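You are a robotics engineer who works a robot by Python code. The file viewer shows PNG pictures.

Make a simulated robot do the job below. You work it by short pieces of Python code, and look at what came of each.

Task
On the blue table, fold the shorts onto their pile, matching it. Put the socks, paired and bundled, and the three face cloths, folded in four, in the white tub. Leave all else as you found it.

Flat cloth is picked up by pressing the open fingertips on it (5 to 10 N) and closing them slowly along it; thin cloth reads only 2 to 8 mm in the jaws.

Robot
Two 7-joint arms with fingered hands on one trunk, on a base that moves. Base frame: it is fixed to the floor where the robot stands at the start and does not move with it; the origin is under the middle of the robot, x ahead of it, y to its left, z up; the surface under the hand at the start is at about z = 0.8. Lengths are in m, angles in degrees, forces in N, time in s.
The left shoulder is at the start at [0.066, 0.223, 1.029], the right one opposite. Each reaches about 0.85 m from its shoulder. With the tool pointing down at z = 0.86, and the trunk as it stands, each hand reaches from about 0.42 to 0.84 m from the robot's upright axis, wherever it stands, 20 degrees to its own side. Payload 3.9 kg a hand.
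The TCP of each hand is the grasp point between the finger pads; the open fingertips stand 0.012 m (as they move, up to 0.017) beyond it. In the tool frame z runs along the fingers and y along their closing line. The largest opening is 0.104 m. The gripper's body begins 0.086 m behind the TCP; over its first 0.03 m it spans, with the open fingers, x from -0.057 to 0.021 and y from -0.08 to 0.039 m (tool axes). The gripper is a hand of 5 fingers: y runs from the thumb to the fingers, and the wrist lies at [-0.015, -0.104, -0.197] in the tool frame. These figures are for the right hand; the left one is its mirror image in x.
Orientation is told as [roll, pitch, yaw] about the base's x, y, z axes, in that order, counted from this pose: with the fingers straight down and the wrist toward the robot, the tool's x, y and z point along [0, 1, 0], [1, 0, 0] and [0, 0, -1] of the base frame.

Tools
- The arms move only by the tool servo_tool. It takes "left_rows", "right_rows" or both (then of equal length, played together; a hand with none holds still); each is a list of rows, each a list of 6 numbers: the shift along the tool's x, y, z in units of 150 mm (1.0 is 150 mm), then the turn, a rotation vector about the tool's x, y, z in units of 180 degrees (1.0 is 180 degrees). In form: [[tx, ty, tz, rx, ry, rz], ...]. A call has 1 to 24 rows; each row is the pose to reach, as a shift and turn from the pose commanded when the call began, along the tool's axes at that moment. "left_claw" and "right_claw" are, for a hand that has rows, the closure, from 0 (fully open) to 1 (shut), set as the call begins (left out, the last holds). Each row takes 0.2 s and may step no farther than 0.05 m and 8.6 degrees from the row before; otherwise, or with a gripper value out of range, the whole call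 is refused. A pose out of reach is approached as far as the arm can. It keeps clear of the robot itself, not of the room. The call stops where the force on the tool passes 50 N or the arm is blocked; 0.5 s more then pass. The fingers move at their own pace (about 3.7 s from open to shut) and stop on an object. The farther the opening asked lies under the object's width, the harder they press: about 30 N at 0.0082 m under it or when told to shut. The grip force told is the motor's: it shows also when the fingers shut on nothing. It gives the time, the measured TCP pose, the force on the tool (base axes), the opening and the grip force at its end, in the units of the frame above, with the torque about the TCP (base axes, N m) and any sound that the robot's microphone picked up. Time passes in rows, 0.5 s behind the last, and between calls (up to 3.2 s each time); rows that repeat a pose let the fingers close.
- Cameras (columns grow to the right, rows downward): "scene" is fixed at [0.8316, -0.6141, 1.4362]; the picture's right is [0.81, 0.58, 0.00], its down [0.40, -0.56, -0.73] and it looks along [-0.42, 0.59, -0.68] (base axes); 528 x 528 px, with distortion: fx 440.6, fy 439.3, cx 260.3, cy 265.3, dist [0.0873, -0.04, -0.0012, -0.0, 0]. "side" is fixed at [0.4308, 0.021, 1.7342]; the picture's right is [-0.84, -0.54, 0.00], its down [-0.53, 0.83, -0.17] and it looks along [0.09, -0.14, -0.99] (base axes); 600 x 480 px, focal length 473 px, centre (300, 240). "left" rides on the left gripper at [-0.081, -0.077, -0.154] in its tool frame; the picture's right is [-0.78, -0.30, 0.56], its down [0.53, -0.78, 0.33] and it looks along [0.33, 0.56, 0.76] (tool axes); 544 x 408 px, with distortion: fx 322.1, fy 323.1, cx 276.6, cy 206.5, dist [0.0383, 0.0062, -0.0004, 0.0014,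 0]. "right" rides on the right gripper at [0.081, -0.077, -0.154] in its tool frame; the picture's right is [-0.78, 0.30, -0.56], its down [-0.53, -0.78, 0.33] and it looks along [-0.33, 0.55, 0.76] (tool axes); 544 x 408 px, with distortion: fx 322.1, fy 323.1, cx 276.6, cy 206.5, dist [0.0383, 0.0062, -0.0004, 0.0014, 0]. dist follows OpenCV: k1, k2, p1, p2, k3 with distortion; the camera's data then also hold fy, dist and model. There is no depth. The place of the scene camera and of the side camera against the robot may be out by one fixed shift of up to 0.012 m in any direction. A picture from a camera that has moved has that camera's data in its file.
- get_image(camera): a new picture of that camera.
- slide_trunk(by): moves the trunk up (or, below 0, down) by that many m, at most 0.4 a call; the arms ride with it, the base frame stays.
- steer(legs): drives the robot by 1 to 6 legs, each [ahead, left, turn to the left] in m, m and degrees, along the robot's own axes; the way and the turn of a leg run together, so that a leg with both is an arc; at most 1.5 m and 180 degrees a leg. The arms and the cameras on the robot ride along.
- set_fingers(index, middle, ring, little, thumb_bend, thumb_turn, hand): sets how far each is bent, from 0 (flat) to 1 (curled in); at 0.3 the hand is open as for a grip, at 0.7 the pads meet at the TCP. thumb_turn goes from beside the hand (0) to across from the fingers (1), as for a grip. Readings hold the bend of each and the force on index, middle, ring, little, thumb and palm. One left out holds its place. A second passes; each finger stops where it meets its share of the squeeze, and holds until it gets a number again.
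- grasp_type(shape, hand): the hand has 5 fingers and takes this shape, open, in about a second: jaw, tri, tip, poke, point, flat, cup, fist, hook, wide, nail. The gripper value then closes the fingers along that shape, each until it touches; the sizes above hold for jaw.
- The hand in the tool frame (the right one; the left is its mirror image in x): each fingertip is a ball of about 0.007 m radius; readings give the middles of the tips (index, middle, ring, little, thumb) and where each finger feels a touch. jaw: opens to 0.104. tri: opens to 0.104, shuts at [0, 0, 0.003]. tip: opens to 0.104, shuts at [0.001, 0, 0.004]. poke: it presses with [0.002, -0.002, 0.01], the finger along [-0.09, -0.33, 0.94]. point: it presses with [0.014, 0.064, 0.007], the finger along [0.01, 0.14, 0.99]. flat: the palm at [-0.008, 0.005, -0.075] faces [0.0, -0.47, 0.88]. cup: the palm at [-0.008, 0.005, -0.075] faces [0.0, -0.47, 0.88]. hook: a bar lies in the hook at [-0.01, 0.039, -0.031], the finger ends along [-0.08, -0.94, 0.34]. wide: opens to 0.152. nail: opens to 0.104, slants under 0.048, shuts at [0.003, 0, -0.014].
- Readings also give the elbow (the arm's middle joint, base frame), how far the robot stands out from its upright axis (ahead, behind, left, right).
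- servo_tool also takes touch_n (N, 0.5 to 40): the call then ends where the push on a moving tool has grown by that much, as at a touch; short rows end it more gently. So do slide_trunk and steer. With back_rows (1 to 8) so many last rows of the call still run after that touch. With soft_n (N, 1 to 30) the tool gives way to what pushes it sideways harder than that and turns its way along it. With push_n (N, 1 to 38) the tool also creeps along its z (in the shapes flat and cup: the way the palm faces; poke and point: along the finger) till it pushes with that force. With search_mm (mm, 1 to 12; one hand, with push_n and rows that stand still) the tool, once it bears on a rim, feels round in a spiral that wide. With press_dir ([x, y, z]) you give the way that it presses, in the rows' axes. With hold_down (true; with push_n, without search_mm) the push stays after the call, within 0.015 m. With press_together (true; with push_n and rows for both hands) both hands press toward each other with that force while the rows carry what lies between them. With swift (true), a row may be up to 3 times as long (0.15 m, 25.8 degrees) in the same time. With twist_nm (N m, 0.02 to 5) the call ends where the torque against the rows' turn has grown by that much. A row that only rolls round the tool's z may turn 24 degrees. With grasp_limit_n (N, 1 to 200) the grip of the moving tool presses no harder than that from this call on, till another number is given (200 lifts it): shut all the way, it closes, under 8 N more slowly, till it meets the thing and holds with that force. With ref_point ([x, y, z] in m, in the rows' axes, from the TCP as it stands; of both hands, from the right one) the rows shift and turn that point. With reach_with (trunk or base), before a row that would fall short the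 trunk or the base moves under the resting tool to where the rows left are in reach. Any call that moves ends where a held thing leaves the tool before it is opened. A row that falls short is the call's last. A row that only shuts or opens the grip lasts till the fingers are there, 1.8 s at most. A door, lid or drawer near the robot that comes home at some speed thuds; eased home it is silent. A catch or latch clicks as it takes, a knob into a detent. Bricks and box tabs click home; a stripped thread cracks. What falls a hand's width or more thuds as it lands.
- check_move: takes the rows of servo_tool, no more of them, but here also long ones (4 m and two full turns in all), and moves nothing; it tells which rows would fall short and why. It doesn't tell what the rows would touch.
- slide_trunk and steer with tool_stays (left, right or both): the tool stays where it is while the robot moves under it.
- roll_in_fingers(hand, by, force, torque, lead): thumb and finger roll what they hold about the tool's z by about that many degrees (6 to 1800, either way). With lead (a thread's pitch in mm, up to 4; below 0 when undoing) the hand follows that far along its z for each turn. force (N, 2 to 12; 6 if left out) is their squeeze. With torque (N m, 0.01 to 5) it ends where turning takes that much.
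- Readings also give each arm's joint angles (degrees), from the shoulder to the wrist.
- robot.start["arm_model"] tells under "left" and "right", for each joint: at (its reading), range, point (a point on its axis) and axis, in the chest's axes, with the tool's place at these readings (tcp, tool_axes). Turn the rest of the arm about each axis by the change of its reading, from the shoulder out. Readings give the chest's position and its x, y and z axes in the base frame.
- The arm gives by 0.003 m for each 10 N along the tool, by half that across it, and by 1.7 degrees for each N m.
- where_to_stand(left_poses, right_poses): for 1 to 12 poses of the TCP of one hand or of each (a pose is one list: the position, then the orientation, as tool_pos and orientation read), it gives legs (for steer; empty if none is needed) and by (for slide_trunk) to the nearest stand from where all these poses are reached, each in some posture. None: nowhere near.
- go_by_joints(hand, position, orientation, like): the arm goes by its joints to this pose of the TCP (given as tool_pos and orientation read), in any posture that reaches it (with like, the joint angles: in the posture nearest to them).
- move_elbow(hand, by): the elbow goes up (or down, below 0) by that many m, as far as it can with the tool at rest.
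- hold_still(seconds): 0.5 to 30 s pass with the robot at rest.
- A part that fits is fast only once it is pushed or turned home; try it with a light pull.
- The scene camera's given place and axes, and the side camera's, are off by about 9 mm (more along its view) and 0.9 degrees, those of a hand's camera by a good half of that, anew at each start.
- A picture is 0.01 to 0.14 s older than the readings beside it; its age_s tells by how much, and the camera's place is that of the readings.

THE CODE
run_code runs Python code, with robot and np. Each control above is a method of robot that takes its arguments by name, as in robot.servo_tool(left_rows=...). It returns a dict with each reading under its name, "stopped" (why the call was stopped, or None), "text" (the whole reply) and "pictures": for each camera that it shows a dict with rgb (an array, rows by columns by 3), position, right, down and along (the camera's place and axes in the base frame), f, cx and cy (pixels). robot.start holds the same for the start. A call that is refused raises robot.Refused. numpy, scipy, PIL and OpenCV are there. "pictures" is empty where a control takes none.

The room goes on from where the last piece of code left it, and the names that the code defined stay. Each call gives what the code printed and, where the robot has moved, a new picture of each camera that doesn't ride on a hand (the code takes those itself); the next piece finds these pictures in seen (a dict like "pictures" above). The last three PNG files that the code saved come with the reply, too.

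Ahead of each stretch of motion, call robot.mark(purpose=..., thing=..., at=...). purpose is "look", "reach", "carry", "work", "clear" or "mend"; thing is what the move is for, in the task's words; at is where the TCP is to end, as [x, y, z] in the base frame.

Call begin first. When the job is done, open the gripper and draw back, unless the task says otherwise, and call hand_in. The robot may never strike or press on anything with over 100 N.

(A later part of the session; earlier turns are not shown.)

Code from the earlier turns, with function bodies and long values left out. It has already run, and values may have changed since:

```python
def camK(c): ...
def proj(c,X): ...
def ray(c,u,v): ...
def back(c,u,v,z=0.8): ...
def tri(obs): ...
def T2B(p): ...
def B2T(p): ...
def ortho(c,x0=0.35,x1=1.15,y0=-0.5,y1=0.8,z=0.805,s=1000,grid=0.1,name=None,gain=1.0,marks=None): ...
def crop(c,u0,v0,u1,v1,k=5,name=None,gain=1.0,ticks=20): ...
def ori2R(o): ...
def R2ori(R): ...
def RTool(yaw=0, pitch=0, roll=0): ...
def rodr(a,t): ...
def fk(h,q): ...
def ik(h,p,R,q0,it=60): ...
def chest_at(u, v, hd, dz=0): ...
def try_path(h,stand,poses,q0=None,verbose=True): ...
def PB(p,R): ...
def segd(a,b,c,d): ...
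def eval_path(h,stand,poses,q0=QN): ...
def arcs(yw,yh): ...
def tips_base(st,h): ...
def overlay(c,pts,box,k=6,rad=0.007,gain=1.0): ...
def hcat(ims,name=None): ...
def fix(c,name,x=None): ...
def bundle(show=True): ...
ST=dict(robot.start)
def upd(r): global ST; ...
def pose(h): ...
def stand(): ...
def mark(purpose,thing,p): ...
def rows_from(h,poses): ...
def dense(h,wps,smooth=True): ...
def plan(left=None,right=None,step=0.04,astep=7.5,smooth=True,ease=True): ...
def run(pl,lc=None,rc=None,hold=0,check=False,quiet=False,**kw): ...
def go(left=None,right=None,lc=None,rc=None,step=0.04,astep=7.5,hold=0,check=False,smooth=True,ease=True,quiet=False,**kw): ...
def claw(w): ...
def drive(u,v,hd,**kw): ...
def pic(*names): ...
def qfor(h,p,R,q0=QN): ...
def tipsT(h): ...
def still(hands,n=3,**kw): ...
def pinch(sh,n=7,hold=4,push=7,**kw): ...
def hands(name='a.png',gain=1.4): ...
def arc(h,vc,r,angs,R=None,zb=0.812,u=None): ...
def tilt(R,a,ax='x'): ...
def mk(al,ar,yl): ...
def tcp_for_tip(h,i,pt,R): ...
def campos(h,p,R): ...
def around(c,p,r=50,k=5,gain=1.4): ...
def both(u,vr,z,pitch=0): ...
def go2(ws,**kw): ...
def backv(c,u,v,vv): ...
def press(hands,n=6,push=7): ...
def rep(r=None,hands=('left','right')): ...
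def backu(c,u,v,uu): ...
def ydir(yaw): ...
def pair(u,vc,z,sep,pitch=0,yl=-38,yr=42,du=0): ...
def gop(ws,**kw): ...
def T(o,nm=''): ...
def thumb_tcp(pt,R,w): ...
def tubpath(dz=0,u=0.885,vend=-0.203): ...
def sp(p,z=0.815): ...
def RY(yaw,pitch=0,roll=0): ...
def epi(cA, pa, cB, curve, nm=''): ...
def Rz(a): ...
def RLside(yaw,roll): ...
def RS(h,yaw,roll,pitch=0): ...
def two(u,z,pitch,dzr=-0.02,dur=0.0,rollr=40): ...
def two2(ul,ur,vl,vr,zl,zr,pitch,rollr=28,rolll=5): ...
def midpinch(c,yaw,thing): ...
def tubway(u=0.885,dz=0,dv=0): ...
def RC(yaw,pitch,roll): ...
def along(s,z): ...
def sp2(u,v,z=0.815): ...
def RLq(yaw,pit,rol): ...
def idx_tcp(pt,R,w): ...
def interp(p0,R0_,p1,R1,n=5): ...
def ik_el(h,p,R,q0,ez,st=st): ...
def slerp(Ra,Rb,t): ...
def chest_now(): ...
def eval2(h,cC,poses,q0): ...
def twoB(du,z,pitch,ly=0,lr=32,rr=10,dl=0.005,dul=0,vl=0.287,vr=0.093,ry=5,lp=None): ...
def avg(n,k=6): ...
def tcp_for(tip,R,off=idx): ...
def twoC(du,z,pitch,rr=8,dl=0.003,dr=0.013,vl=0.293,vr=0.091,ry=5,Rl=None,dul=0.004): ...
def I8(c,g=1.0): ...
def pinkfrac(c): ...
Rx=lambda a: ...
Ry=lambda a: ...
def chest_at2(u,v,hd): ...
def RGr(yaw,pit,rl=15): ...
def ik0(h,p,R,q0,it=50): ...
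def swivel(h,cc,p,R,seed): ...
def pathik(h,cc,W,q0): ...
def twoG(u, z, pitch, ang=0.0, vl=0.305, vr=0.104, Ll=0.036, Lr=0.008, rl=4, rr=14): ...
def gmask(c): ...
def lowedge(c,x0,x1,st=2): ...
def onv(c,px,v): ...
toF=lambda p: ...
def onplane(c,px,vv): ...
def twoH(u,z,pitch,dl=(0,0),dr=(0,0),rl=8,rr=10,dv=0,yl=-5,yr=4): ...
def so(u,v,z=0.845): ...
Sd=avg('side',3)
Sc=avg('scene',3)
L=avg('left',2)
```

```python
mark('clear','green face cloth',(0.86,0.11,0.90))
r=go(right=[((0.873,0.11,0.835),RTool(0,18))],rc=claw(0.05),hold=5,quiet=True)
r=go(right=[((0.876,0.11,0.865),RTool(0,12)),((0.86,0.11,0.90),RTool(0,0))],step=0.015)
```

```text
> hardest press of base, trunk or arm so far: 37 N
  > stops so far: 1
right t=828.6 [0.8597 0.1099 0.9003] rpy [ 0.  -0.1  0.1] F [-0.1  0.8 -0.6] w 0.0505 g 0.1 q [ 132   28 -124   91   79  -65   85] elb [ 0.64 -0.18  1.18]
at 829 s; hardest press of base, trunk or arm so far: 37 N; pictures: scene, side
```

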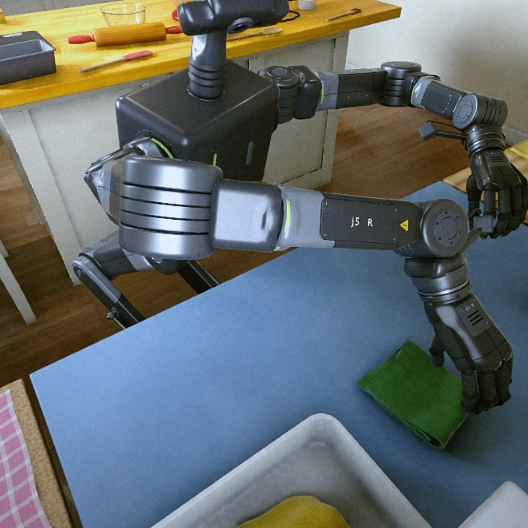

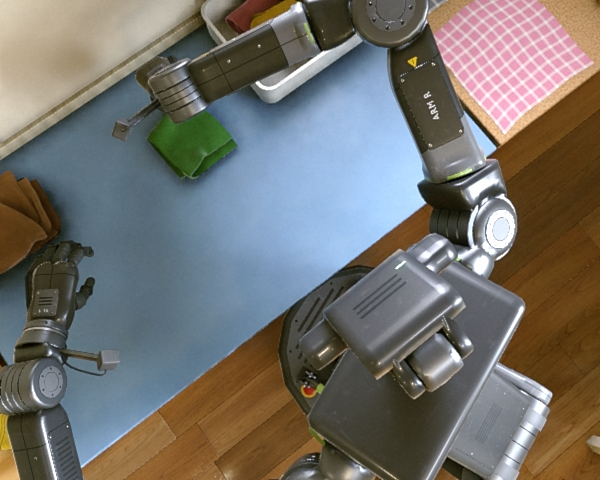

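```python
Sd=avg('side',3);Sc=avg('scene',3);L=avg('left',2);R_=avg('right',2)
hcat([around(Sd,(0.81,0.11,0.82),60,5,1.4),crop(L,310,0,544,200,3,gain=1.6),around(Sc,(0.81,0.11,0.82),60,5,1.4)],'h.png')
crop(R_,0,0,544,408,2,name='r.png',gain=1.4)
```

```text
at 829 s; hardest press of base, trunk or arm so far: 37 N; pictures: h.png, r.png
```

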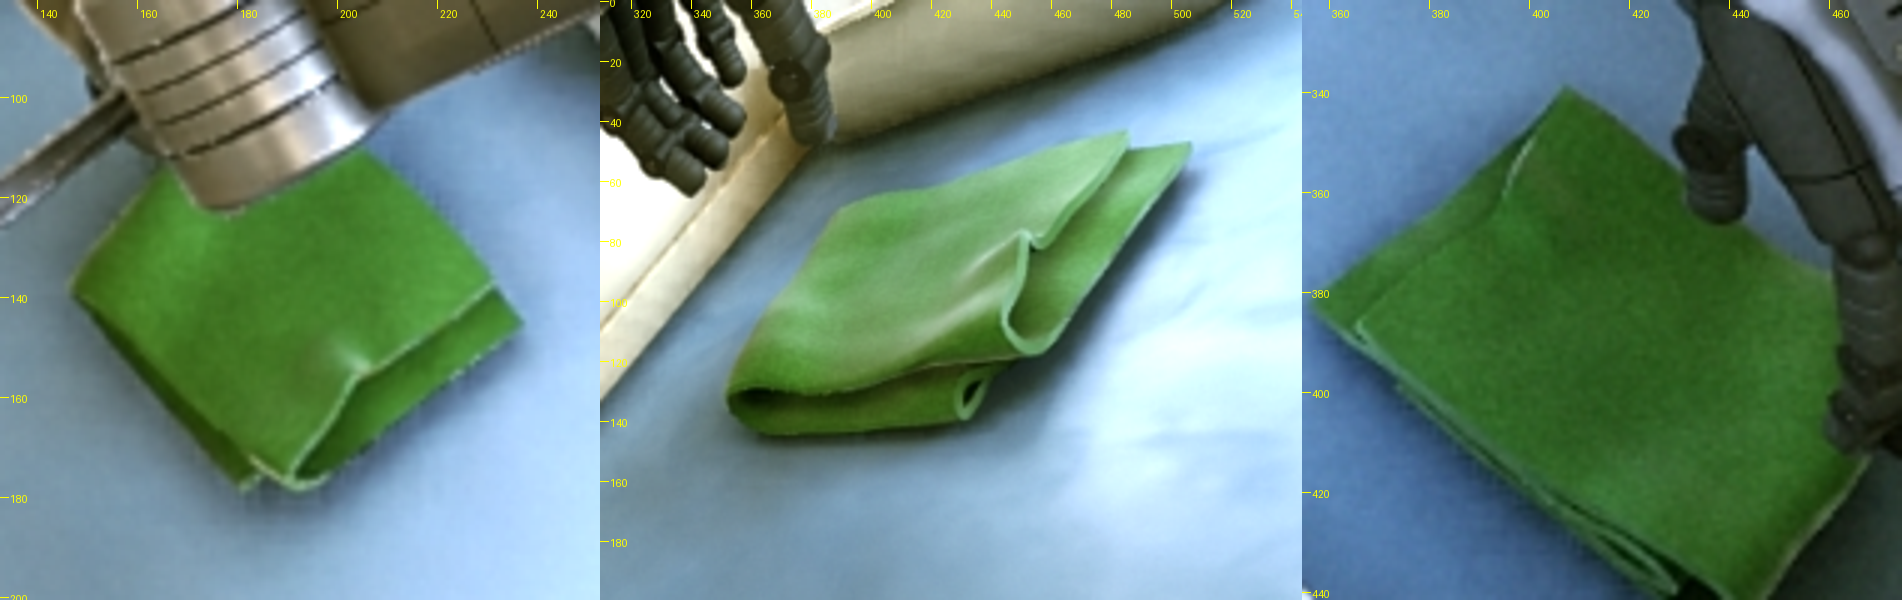

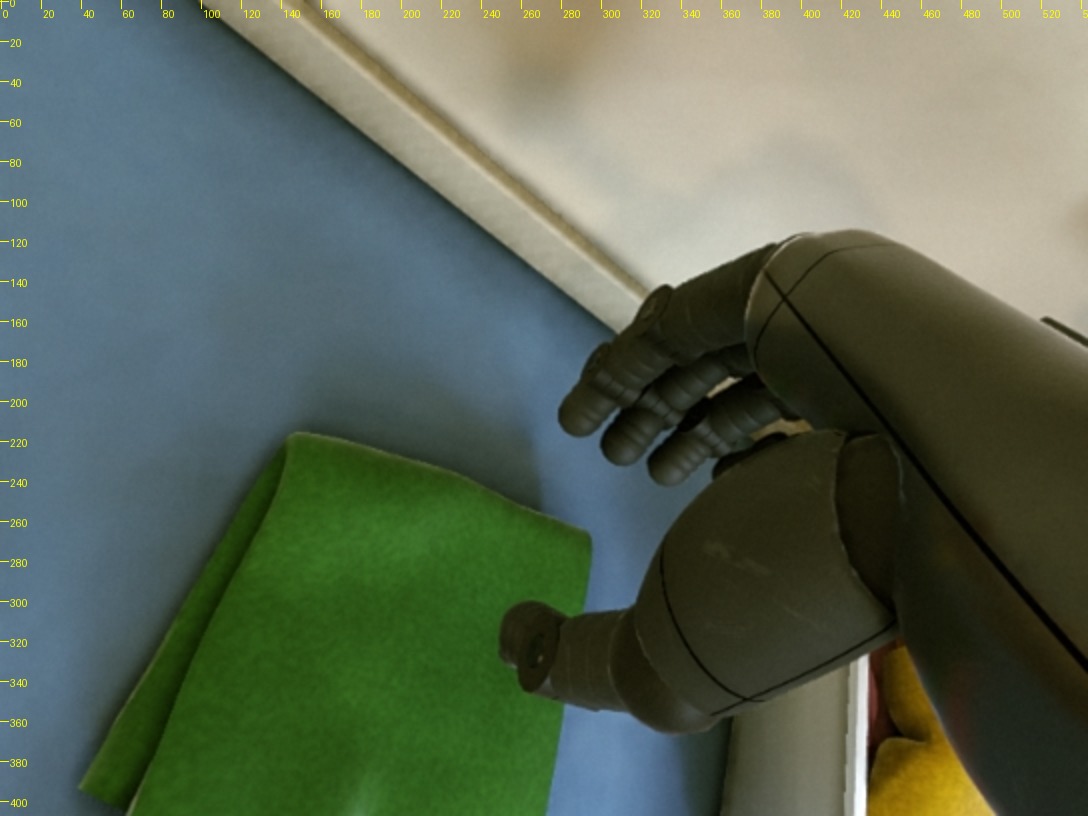

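```python
ortho(Sd,0.70,0.96,-0.02,0.24,z=0.82,s=2400,gain=1.4,name='o1.png')
ortho(Sc,0.70,0.96,-0.02,0.24,z=0.82,s=2400,gain=1.4,name='o2.png')
for nm,c,px,z in [('FL',R_,(145,216),0.822),('FR',R_,(295,266),0.822),('NLb',R_,(39,394),0.81),('NR2',Sd,(237,145),0.816),('NR1',Sd,(231,138),0.822),('NLt',Sd,(192,178),0.82),('FL',Sd,(147,137),0.818),('NLb',Sd,(182,179),0.808)]:
    print(nm,B2T(back(c,*px,z)).round(3))
```

```text
FL [0.872 0.179 0.822]
FR [0.9   0.056 0.822]
NLb [0.766 0.173 0.81 ]
NR2 [0.752 0.044 0.816]
NR1 [0.769 0.046 0.822]
NLt [0.749 0.157 0.82 ]
FL [0.877 0.179 0.818]
NLb [0.765 0.174 0.808]
at 829 s; hardest press of base, trunk or arm so far: 37 N; pictures: o1.png, o2.png
```

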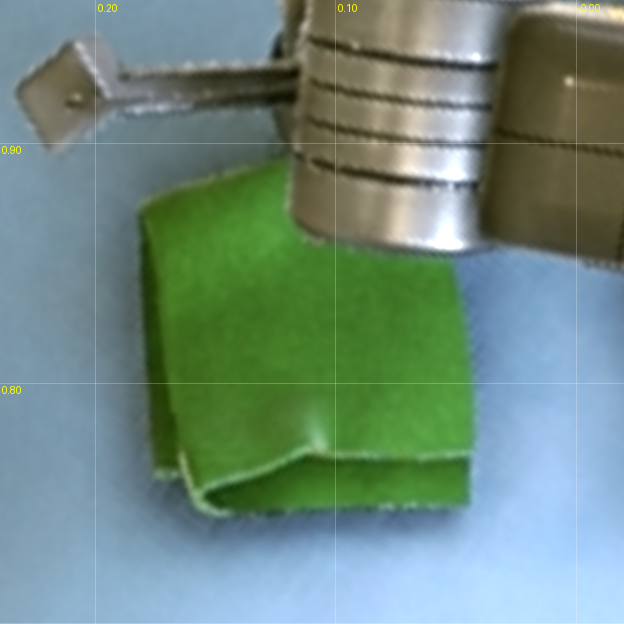

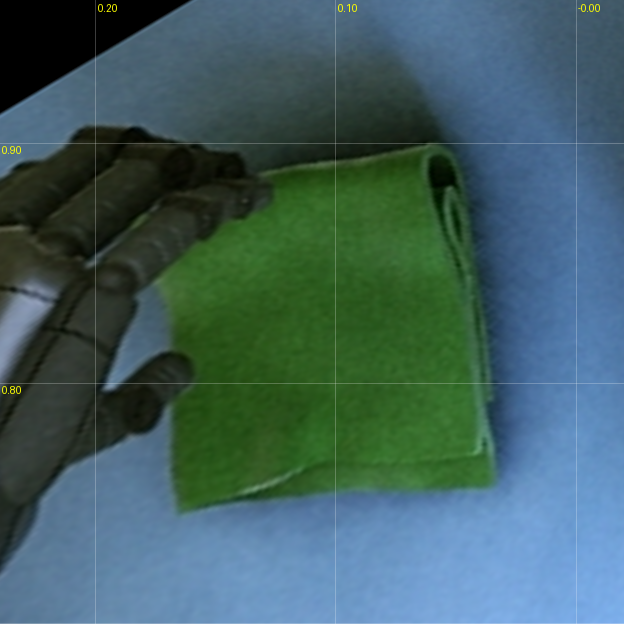

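```python
Sc=avg('scene',8)
crop(Sc,350,360,450,455,12,name='h.png',gain=1.7)
```

```text
at 829 s; hardest press of base, trunk or arm so far: 37 N; pictures: h.png
```

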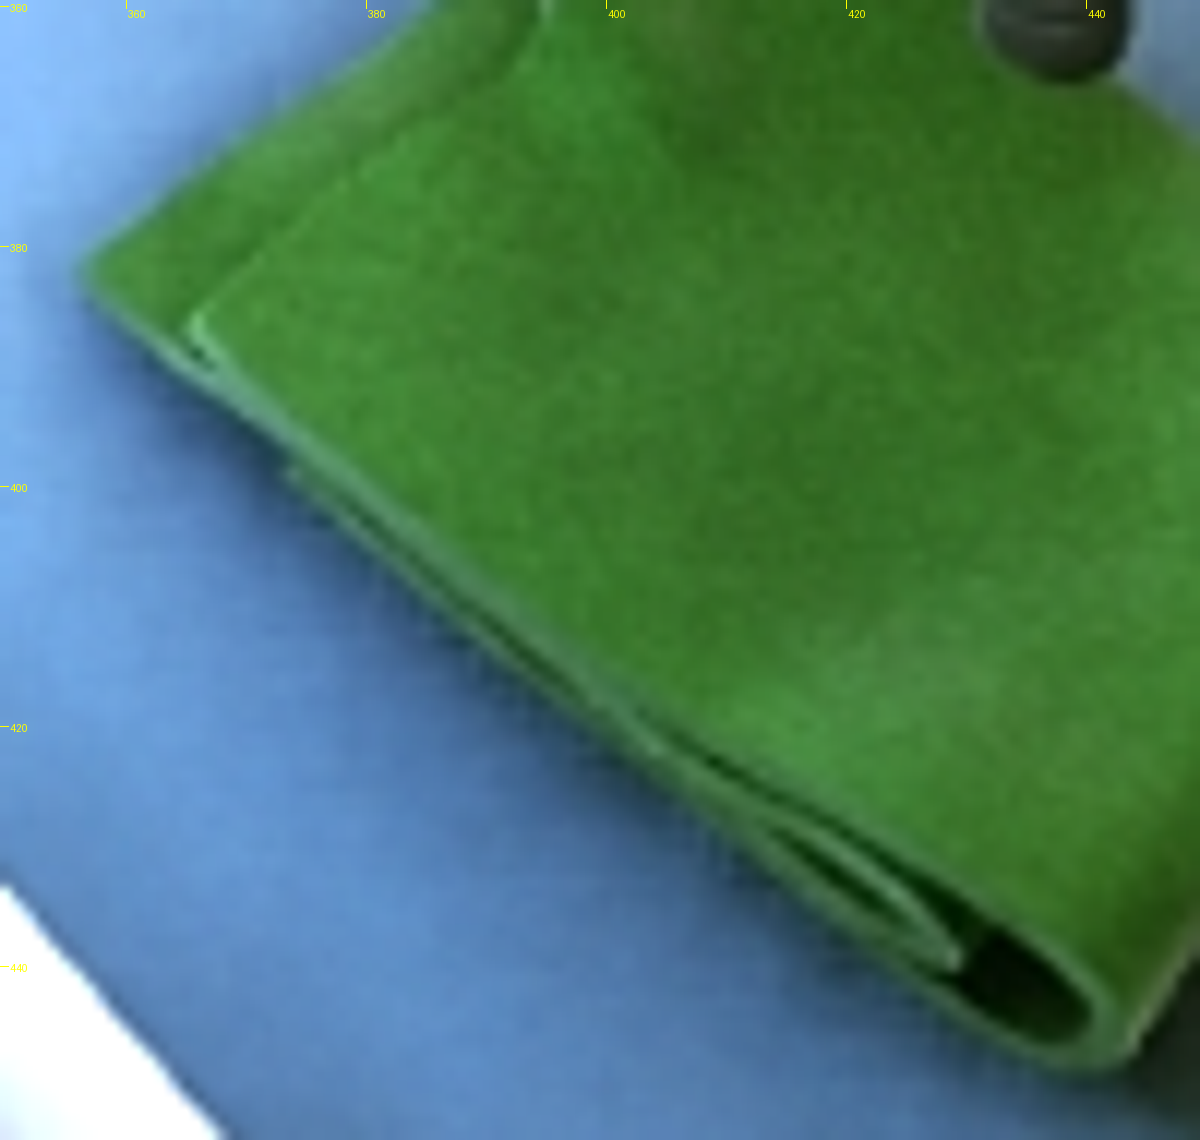

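```python
mark('reach','green face cloth',(0.83,0.112,0.824))
r=go(right=[((0.838,0.112,0.868),RTool(3)),((0.83,0.112,0.832),RTool(5))],step=0.018)
r=press(['right'],5,9)
r=pinch({'right':(0,0,0)},n=1,hold=1,push=9)
Sd=avg('side',2);Sc=avg('scene',3);L=avg('left',2);R_=avg('right',2)
hcat([crop(R_,100,150,400,408,2,gain=1.5),crop(L,310,0,544,200,3,gain=1.6),around(Sc,(0.81,0.11,0.82),60,5,1.4)],'h.png')
```

```text
> hardest press of base, trunk or arm so far: 37 N
  > stops so far: 1
right t=830.2 [0.8298 0.1118 0.8324] rpy [ 0.1 -0.2  4.7] F [ 0.   0.9 -0.2] w 0.0505 g 0.0 q [ 126   31 -124  100   68  -62   92] elb [ 0.65 -0.19  1.14]
  > hardest press of base, trunk or arm so far: 37 N
  > stops so far: 1
right t=831.8 [0.8309 0.1117 0.8242] rpy [ 0.2 -0.7  4.6] F [-0.1 -0.4  8. ] w 0.0498 g 0.1 q [ 124   31 -124  100   66  -62   93] elb [ 0.65 -0.18  1.14]
  > hardest press of base, trunk or arm so far: 37 N
  > stops so far: 1
right t=834.8 [0.8322 0.1122 0.8248] rpy [ 0.2 -0.6  4.7] F [ 2.   0.8 11.8] w 0.003 g 30.0 q [ 124   30 -124   99   66  -62   93] elb [ 0.65 -0.18  1.14]
at 835 s; hardest press of base, trunk or arm so far: 37 N; pictures: scene, side, h.png
```

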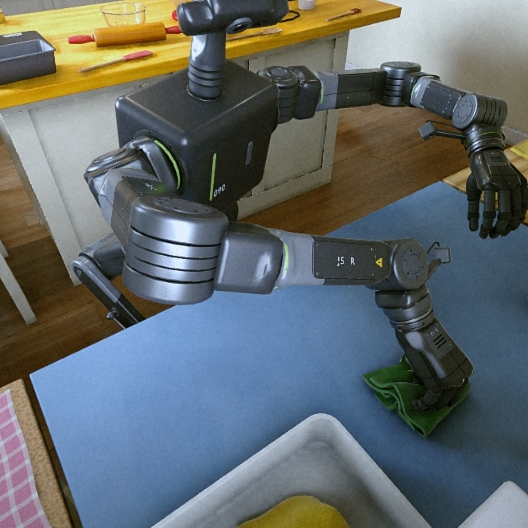

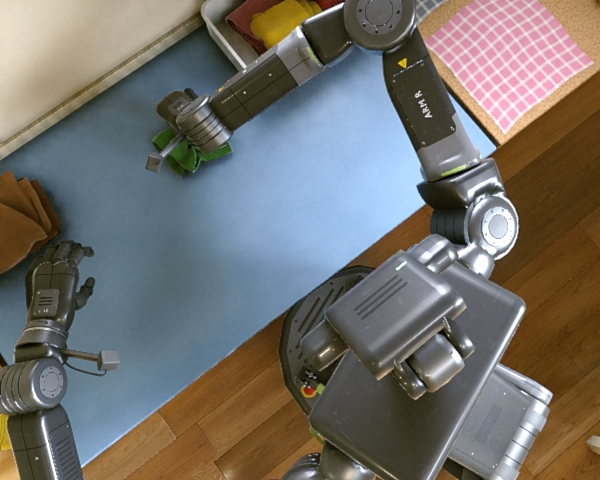

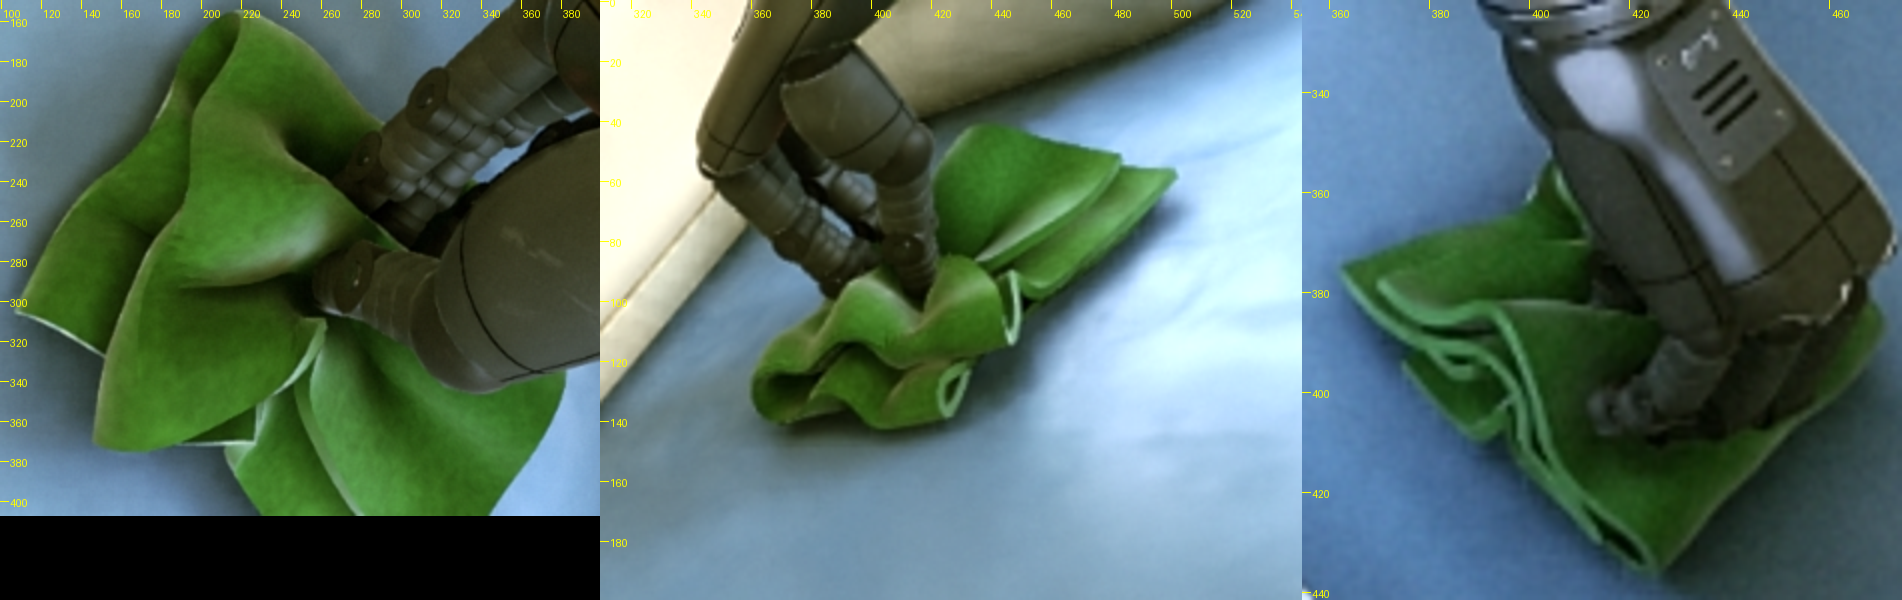

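```python
mark('carry','green face cloth',(0.885,-0.19,0.875))
r=go(right=[((0.832,0.112,0.86),RTool(5)),((0.835,0.105,0.905),RTool(5))],step=0.015)
Sd=avg('side',2);Sc=avg('scene',3);L=avg('left',2);R_=avg('right',2)
hcat([crop(R_,100,150,400,408,2,gain=1.5),crop(L,310,0,544,200,3,gain=1.6),around(Sc,(0.83,0.11,0.88),60,5,1.4)],'h.png')
```

```text
> hardest press of base, trunk or arm so far: 37 N
  > stops so far: 1
right t=837.4 [0.8339 0.1048 0.8983] rpy [0.1 0.4 5.1] F [-0.1  1.  -1.2] w 0.0 g 30.1 q [ 131   33 -120   98   76  -66   83] elb [ 0.64 -0.2   1.17]
at 838 s; hardest press of base, trunk or arm so far: 37 N; pictures: scene, side, h.png
```

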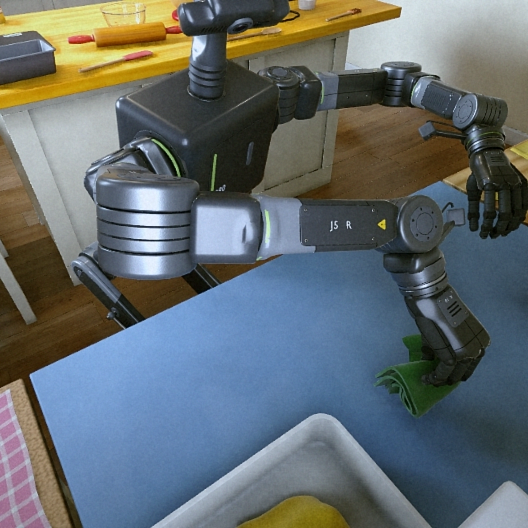

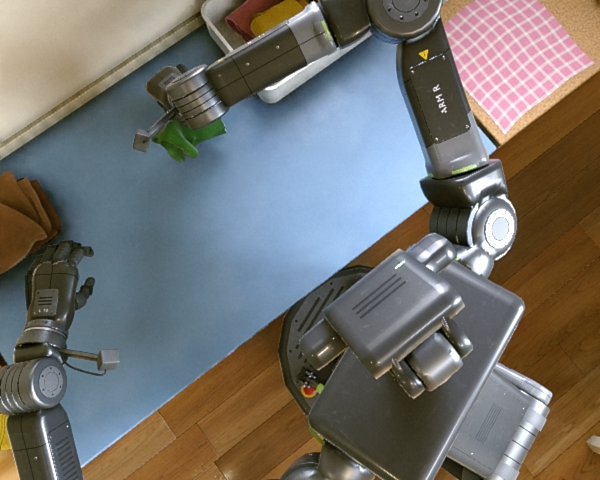

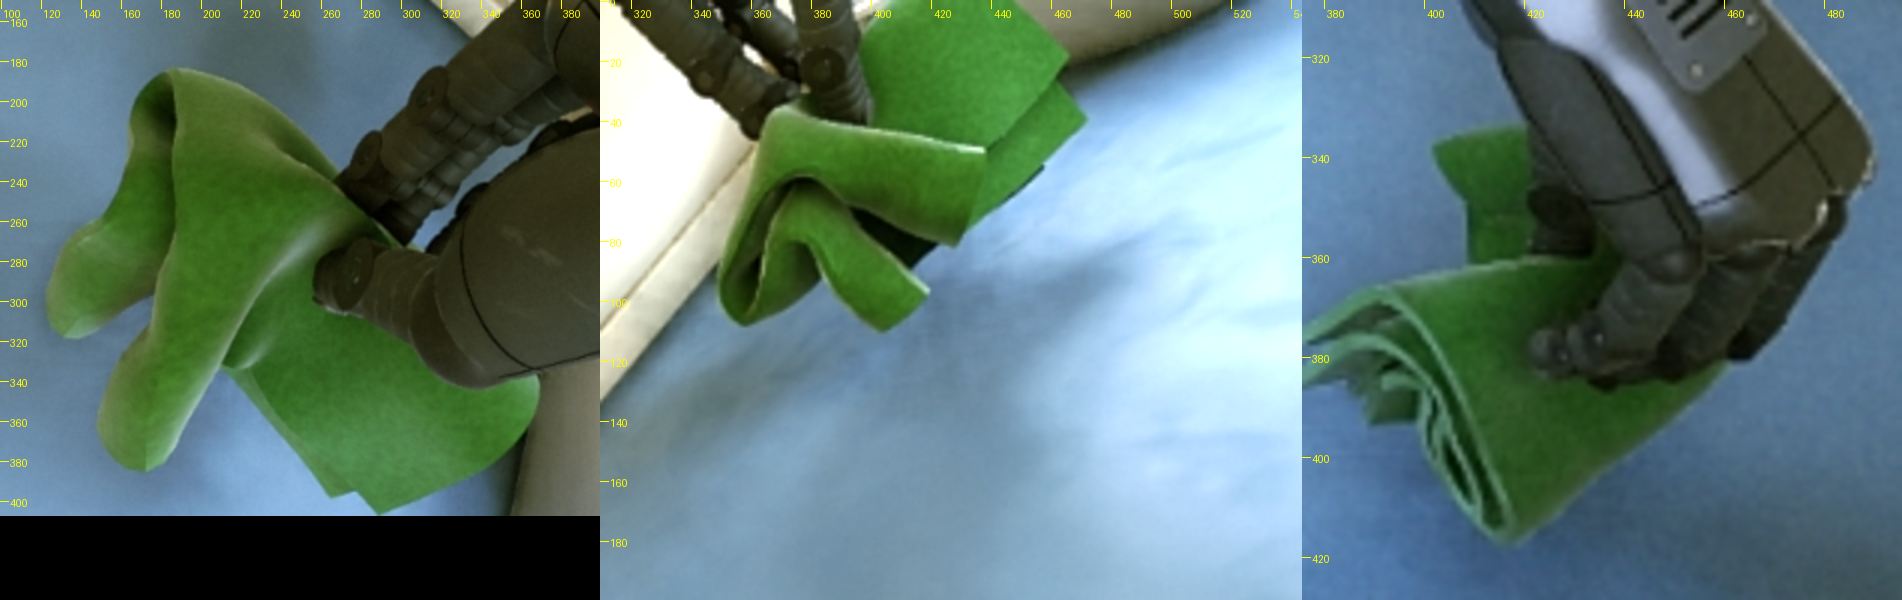

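```python
Sd=avg('side',2);Sc=avg('scene',3);L=avg('left',2);R_=avg('right',2)
p0=pose('right')[0]
def rayv(c,px,py,v):
    a=B2T(back(c,px,py,0.80));b=B2T(back(c,px,py,0.90));t=(v-a[1])/(b[1]-a[1]);return a+t*(b-a)
for nm,px in dict(farbot=(357,108),nearbotlow=(404,110),nearbotlow2=(419,97),neartop=(428,81),neartop2=(438,50)).items():
    print(nm,[(rayv(L,*px,v)-p0).round(3) for v in (0.15,0.165)])
for nm,px in dict(farbot=(416,417),low=(388,393)).items():
    print(nm,[(rayv(Sc,*px,v)-p0).round(3) for v in (0.04,0.055)])
hcat([crop(L,310,0,544,200,3,gain=1.6),around(Sc,(0.83,0.08,0.87),45,7,1.6)],'h.png')
ch=chest_now()
w=[((0.85,0.05,0.955),RTool(4)),((0.885,-0.08,0.965),RTool(2)),((0.908,-0.19,0.95),RTool(0)),((0.91,-0.19,0.905),RTool(0)),((0.88,-0.19,0.872),RTool(0))]
print(pathik('right',ch,[(np.array(p),R0) for p,R0 in w],ST['right_joint angles']))
```

```text
farbot [array([ 0.039,  0.045, -0.057]), array([ 0.018,  0.06 , -0.046])]
nearbotlow [array([-0.03 ,  0.045, -0.07 ]), array([-0.047,  0.06 , -0.058])]
nearbotlow2 [array([-0.057,  0.045, -0.055]), array([-0.072,  0.06 , -0.044])]
neartop [array([-0.075,  0.045, -0.038]), array([-0.089,  0.06 , -0.028])]
neartop2 [array([-0.098,  0.045, -0.01 ]), array([-0.11 ,  0.06 , -0.001])]
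farbot [array([ 0.024, -0.065, -0.038]), array([ 0.019, -0.05 , -0.062])]
low [array([-0.024, -0.065, -0.044]), array([-0.032, -0.05 , -0.069])]
(np.float64(18.9), array([ 0.54, -0.39,  1.09]), 'min elb z 1.09', array([ 138.,   74., -128.,  100.,   71.,  -60.,   50.]))
at 838 s; hardest press of base, trunk or arm so far: 37 N; pictures: h.png
```

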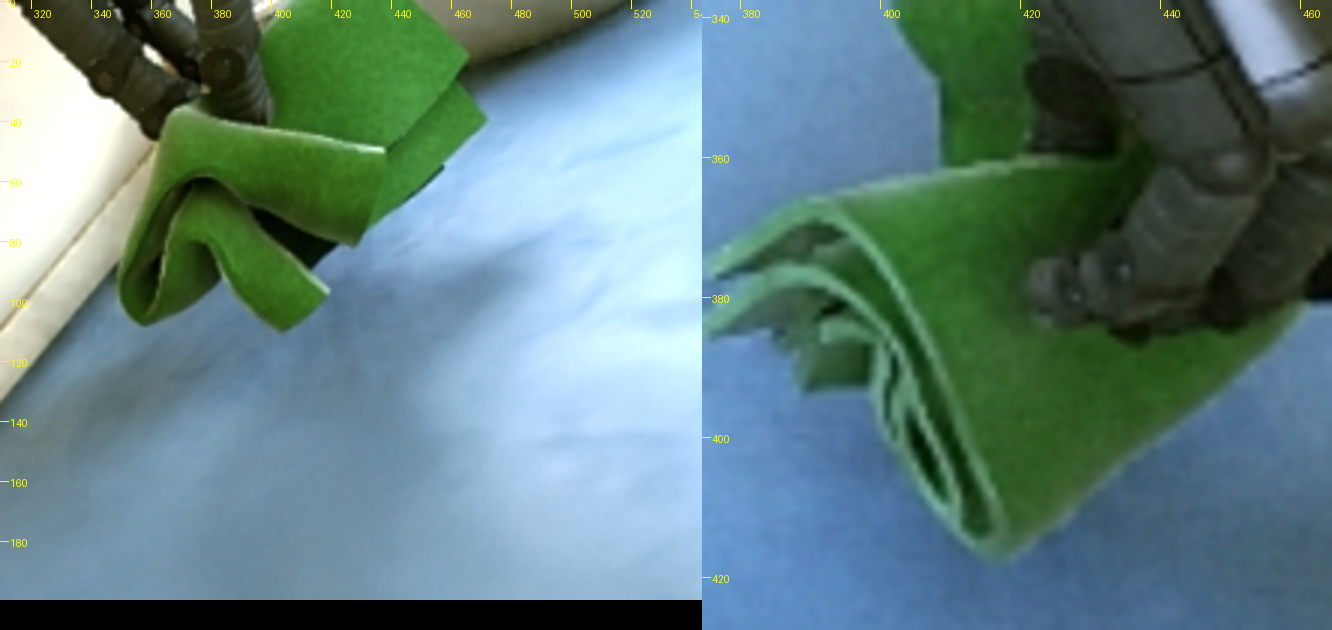

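```python
ch=chest_now()
w=[((0.842,0.06,0.95),RTool(4,-3)),((0.85,-0.06,0.965),RTool(2,-12)),((0.853,-0.16,0.955),RTool(0,-20)),((0.855,-0.19,0.938),RTool(0,-22))]
print(pathik('right',ch,[(np.array(p),R0) for p,R0 in w+[((0.86,-0.19,0.91),RTool(0,-22)),((0.892,-0.19,0.875),RTool(0,-20))]],ST['right_joint angles']))
mark('carry','green face cloth',(0.89,-0.19,0.875))
r=go(right=w,step=0.025)
```

```text
(np.float64(10.3), array([ 0.51, -0.41,  1.06]), 'min elb z 1.04', array([ 142.,   81., -137.,  112.,   40.,  -51.,   71.]))
  > hardest press of base, trunk or arm so far: 37 N
  > stops so far: 1
right t=841.9 [ 0.8555 -0.1897  0.9383] rpy [ -0.3 -21.5   0.2] F [ 0.1  0.9 -0.9] w 0.0 g 30.3 q [ 142   87 -122  120   47  -63   62] elb [ 0.49 -0.43  1.04]
at 842 s; hardest press of base, trunk or arm so far: 37 N; pictures: scene, side
```

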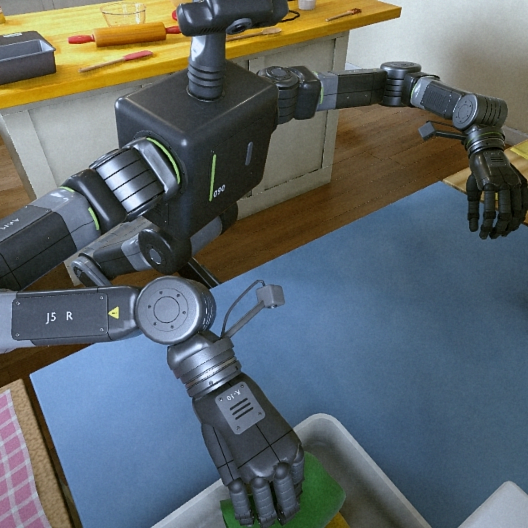

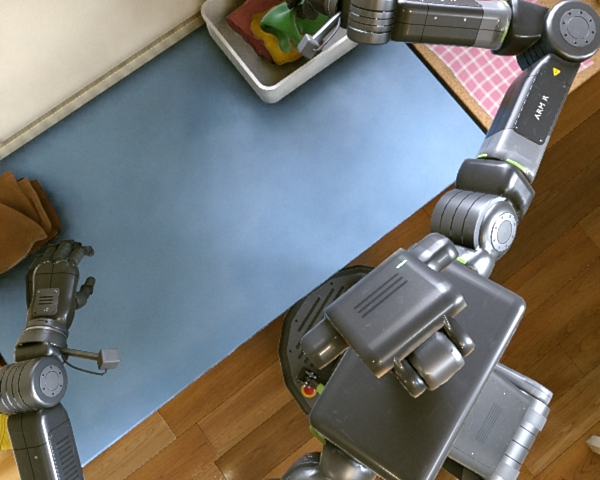

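```python
Sd=avg('side',3);Sc=avg('scene',3);L=avg('left',2);R_=avg('right',2)
hcat([crop(R_,0,0,544,408,2,gain=1.3),crop(Sd,195,0,345,115,5,gain=1.3)],'h.png')
hcat([crop(Sc,150,380,450,528,3,gain=1.3),crop(L,300,0,544,150,3,gain=1.3)],'h2.png')
```

```text
at 842 s; hardest press of base, trunk or arm so far: 37 N; pictures: h.png, h2.png
```

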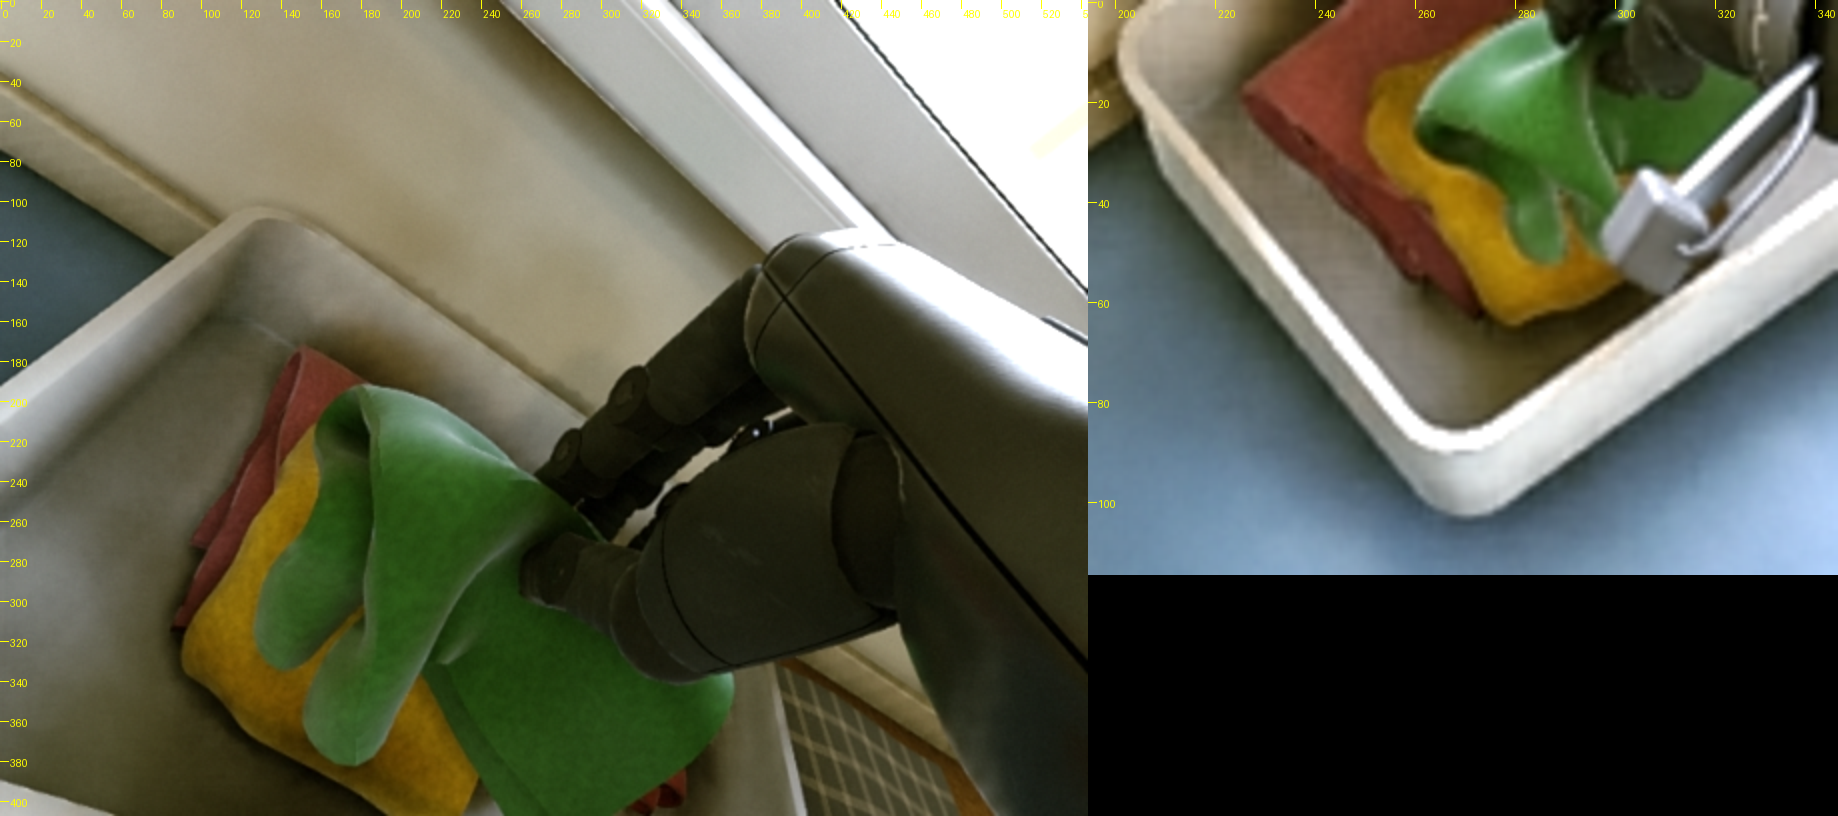

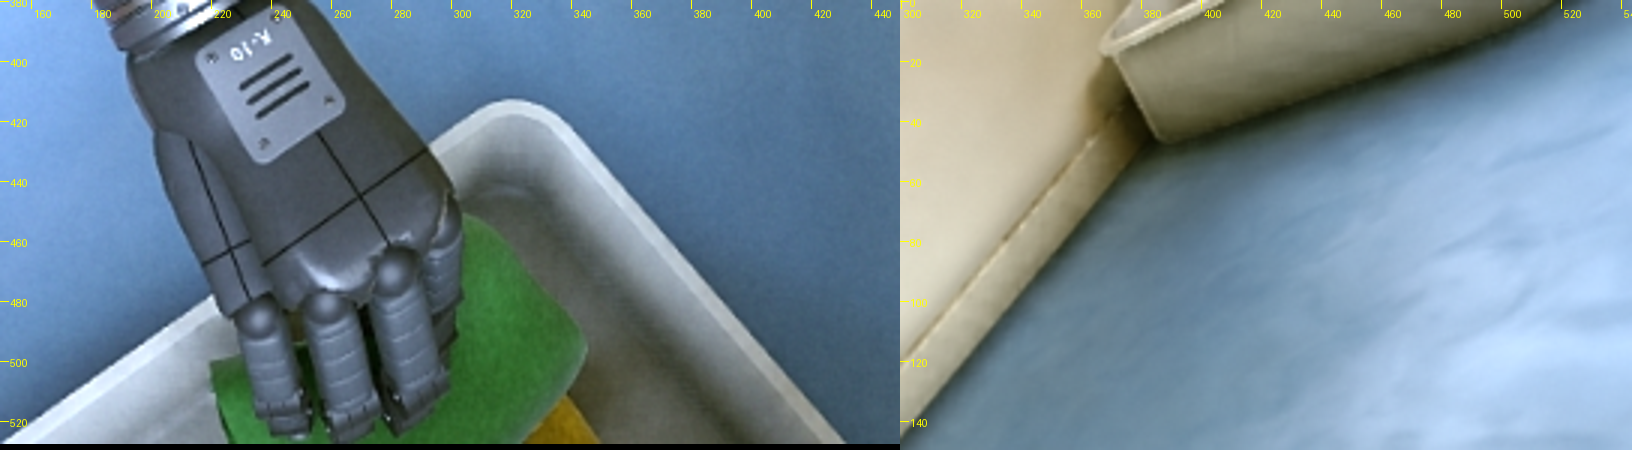

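```python
print(T([(R_,141,333),(Sd,285,52)],'nearlow'))
print(T([(R_,165,198),(Sd,261,24)],'farleft'))
print(T([(R_,92,335),(Sd,279,64)],'yellow NL'))
print(T([(R_,150,173),(Sd,226,19)],'pink FL'))
ortho(Sd,0.76,1.03,-0.30,-0.04,z=0.86,s=2400,gain=1.3,name='o1.png')
```

```text
nearlow [ 0.871 -0.17   0.783] [[1.8, -2.7], [0.5, 1.0]]
[ 0.87084254 -0.17006076  0.78319634]
farleft [ 0.886 -0.125  0.903] [[3.4, -0.5], [-0.3, 1.0]]
[ 0.88607916 -0.12518431  0.90321623]
yellow NL [ 0.847 -0.136  0.803] [[1.7, -3.3], [0.6, 0.8]]
[ 0.84665141 -0.13645852  0.80275432]
pink FL [ 0.992 -0.105  0.821] [[-0.9, 0.1], [0.1, -0.4]]
[ 0.99200597 -0.10498432  0.82114449]
at 842 s; hardest press of base, trunk or arm so far: 37 N; pictures: o1.png
```

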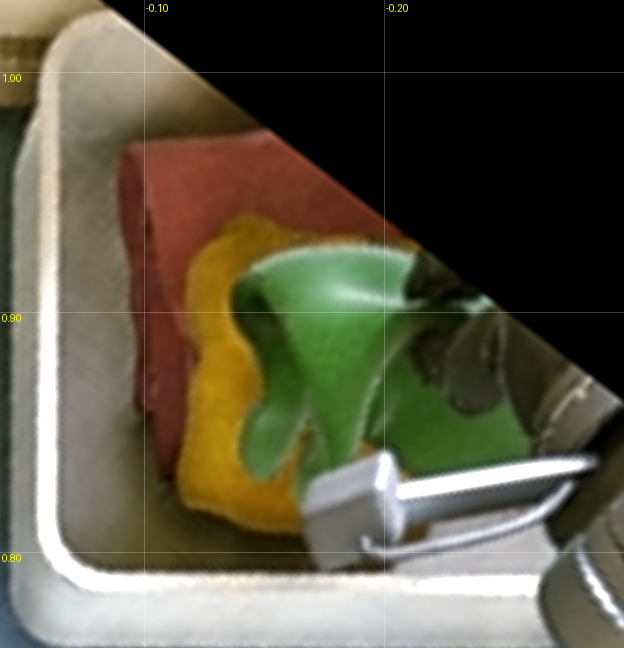

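```python
mark('carry','green face cloth',(0.889,-0.188,0.876))
r=go(right=[((0.866,-0.188,0.917),RTool(0,-22)),((0.888,-0.188,0.902),RTool(0,-22)),((0.894,-0.188,0.892),RTool(0,-22))],step=0.008)
Sd=avg('side',3);Sc=avg('scene',3);R_=avg('right',2)
hcat([crop(R_,40,100,420,408,2,gain=1.4),crop(Sd,195,0,345,115,5,gain=1.3)],'h.png')
```

```text
> hardest press of base, trunk or arm so far: 37 N
  > stops so far: 1
right t=844.2 [ 0.8941 -0.1868  0.8936] rpy [  0.  -22.3   0.2] F [-0.8  1.1  1.1] w 0.0 g 30.2 q [ 134   82 -124  113   39  -54   69] elb [ 0.51 -0.42  1.05]
at 844 s; hardest press of base, trunk or arm so far: 37 N; pictures: scene, side, h.png
```

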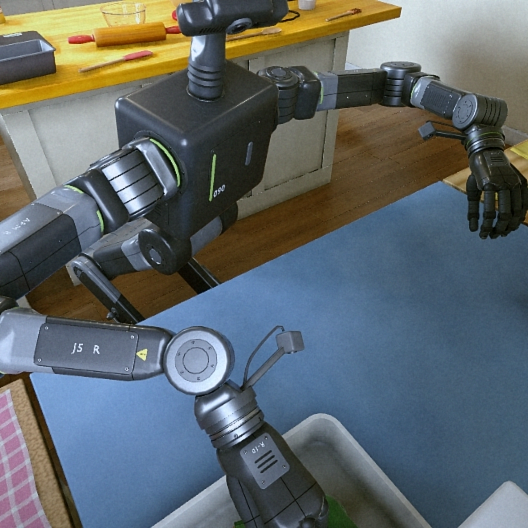

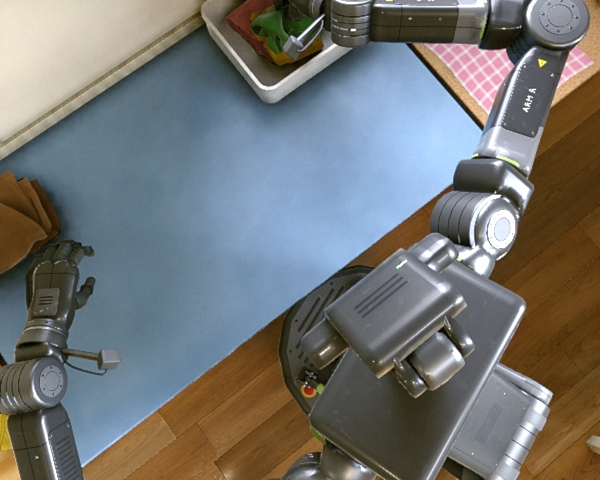

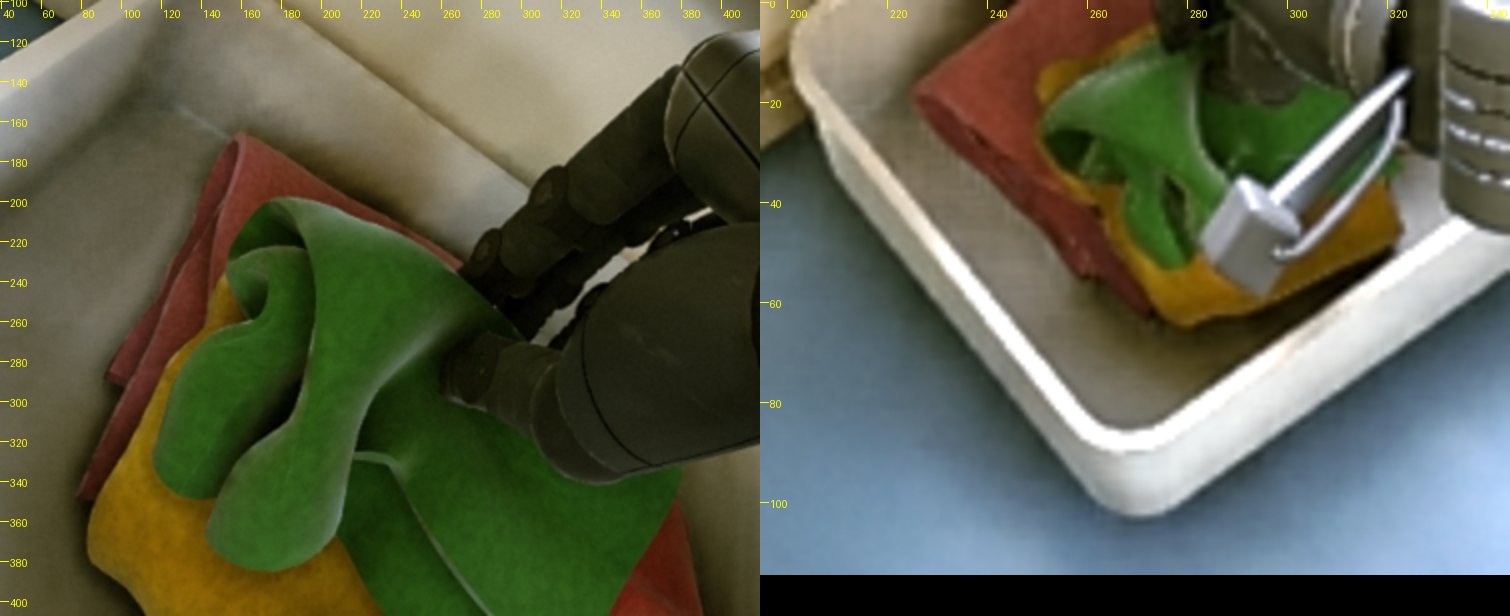

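```python
mark('carry','green face cloth',(0.891,-0.188,0.886))
r=go(right=[((0.891,-0.188,0.886),RTool(0,-6))],step=0.008,astep=4)
mark('clear','green face cloth',(0.885,-0.188,0.94))
r=go(right=[((0.890,-0.188,0.882),RTool(0,-4))],rc=claw(0.055),hold=8)
Sd=avg('side',3);Sc=avg('scene',3);R_=avg('right',2)
hcat([crop(R_,40,100,420,408,2,gain=1.4),crop(Sd,195,0,345,115,5,gain=1.3)],'h.png')
```

```text
> hardest press of base, trunk or arm so far: 37 N
  > stops so far: 1
right t=845.7 [ 0.891  -0.1886  0.886 ] rpy [ 0.2 -6.1 -0.2] F [0.1 1.1 1.9] w 0.0 g 29.5 q [ 135   76 -122  102   64  -59   54] elb [ 0.53 -0.4   1.08]
  > hardest press of base, trunk or arm so far: 37 N
  > stops so far: 1
right t=848.8 [ 0.8903 -0.1886  0.8805] rpy [-0.2 -4.  -0.1] F [0.4 1.1 0.1] w 0.027 g 0.9 q [ 134   75 -122  101   66  -60   53] elb [ 0.54 -0.4   1.08]
at 849 s; hardest press of base, trunk or arm so far: 37 N; pictures: scene, side, h.png
```

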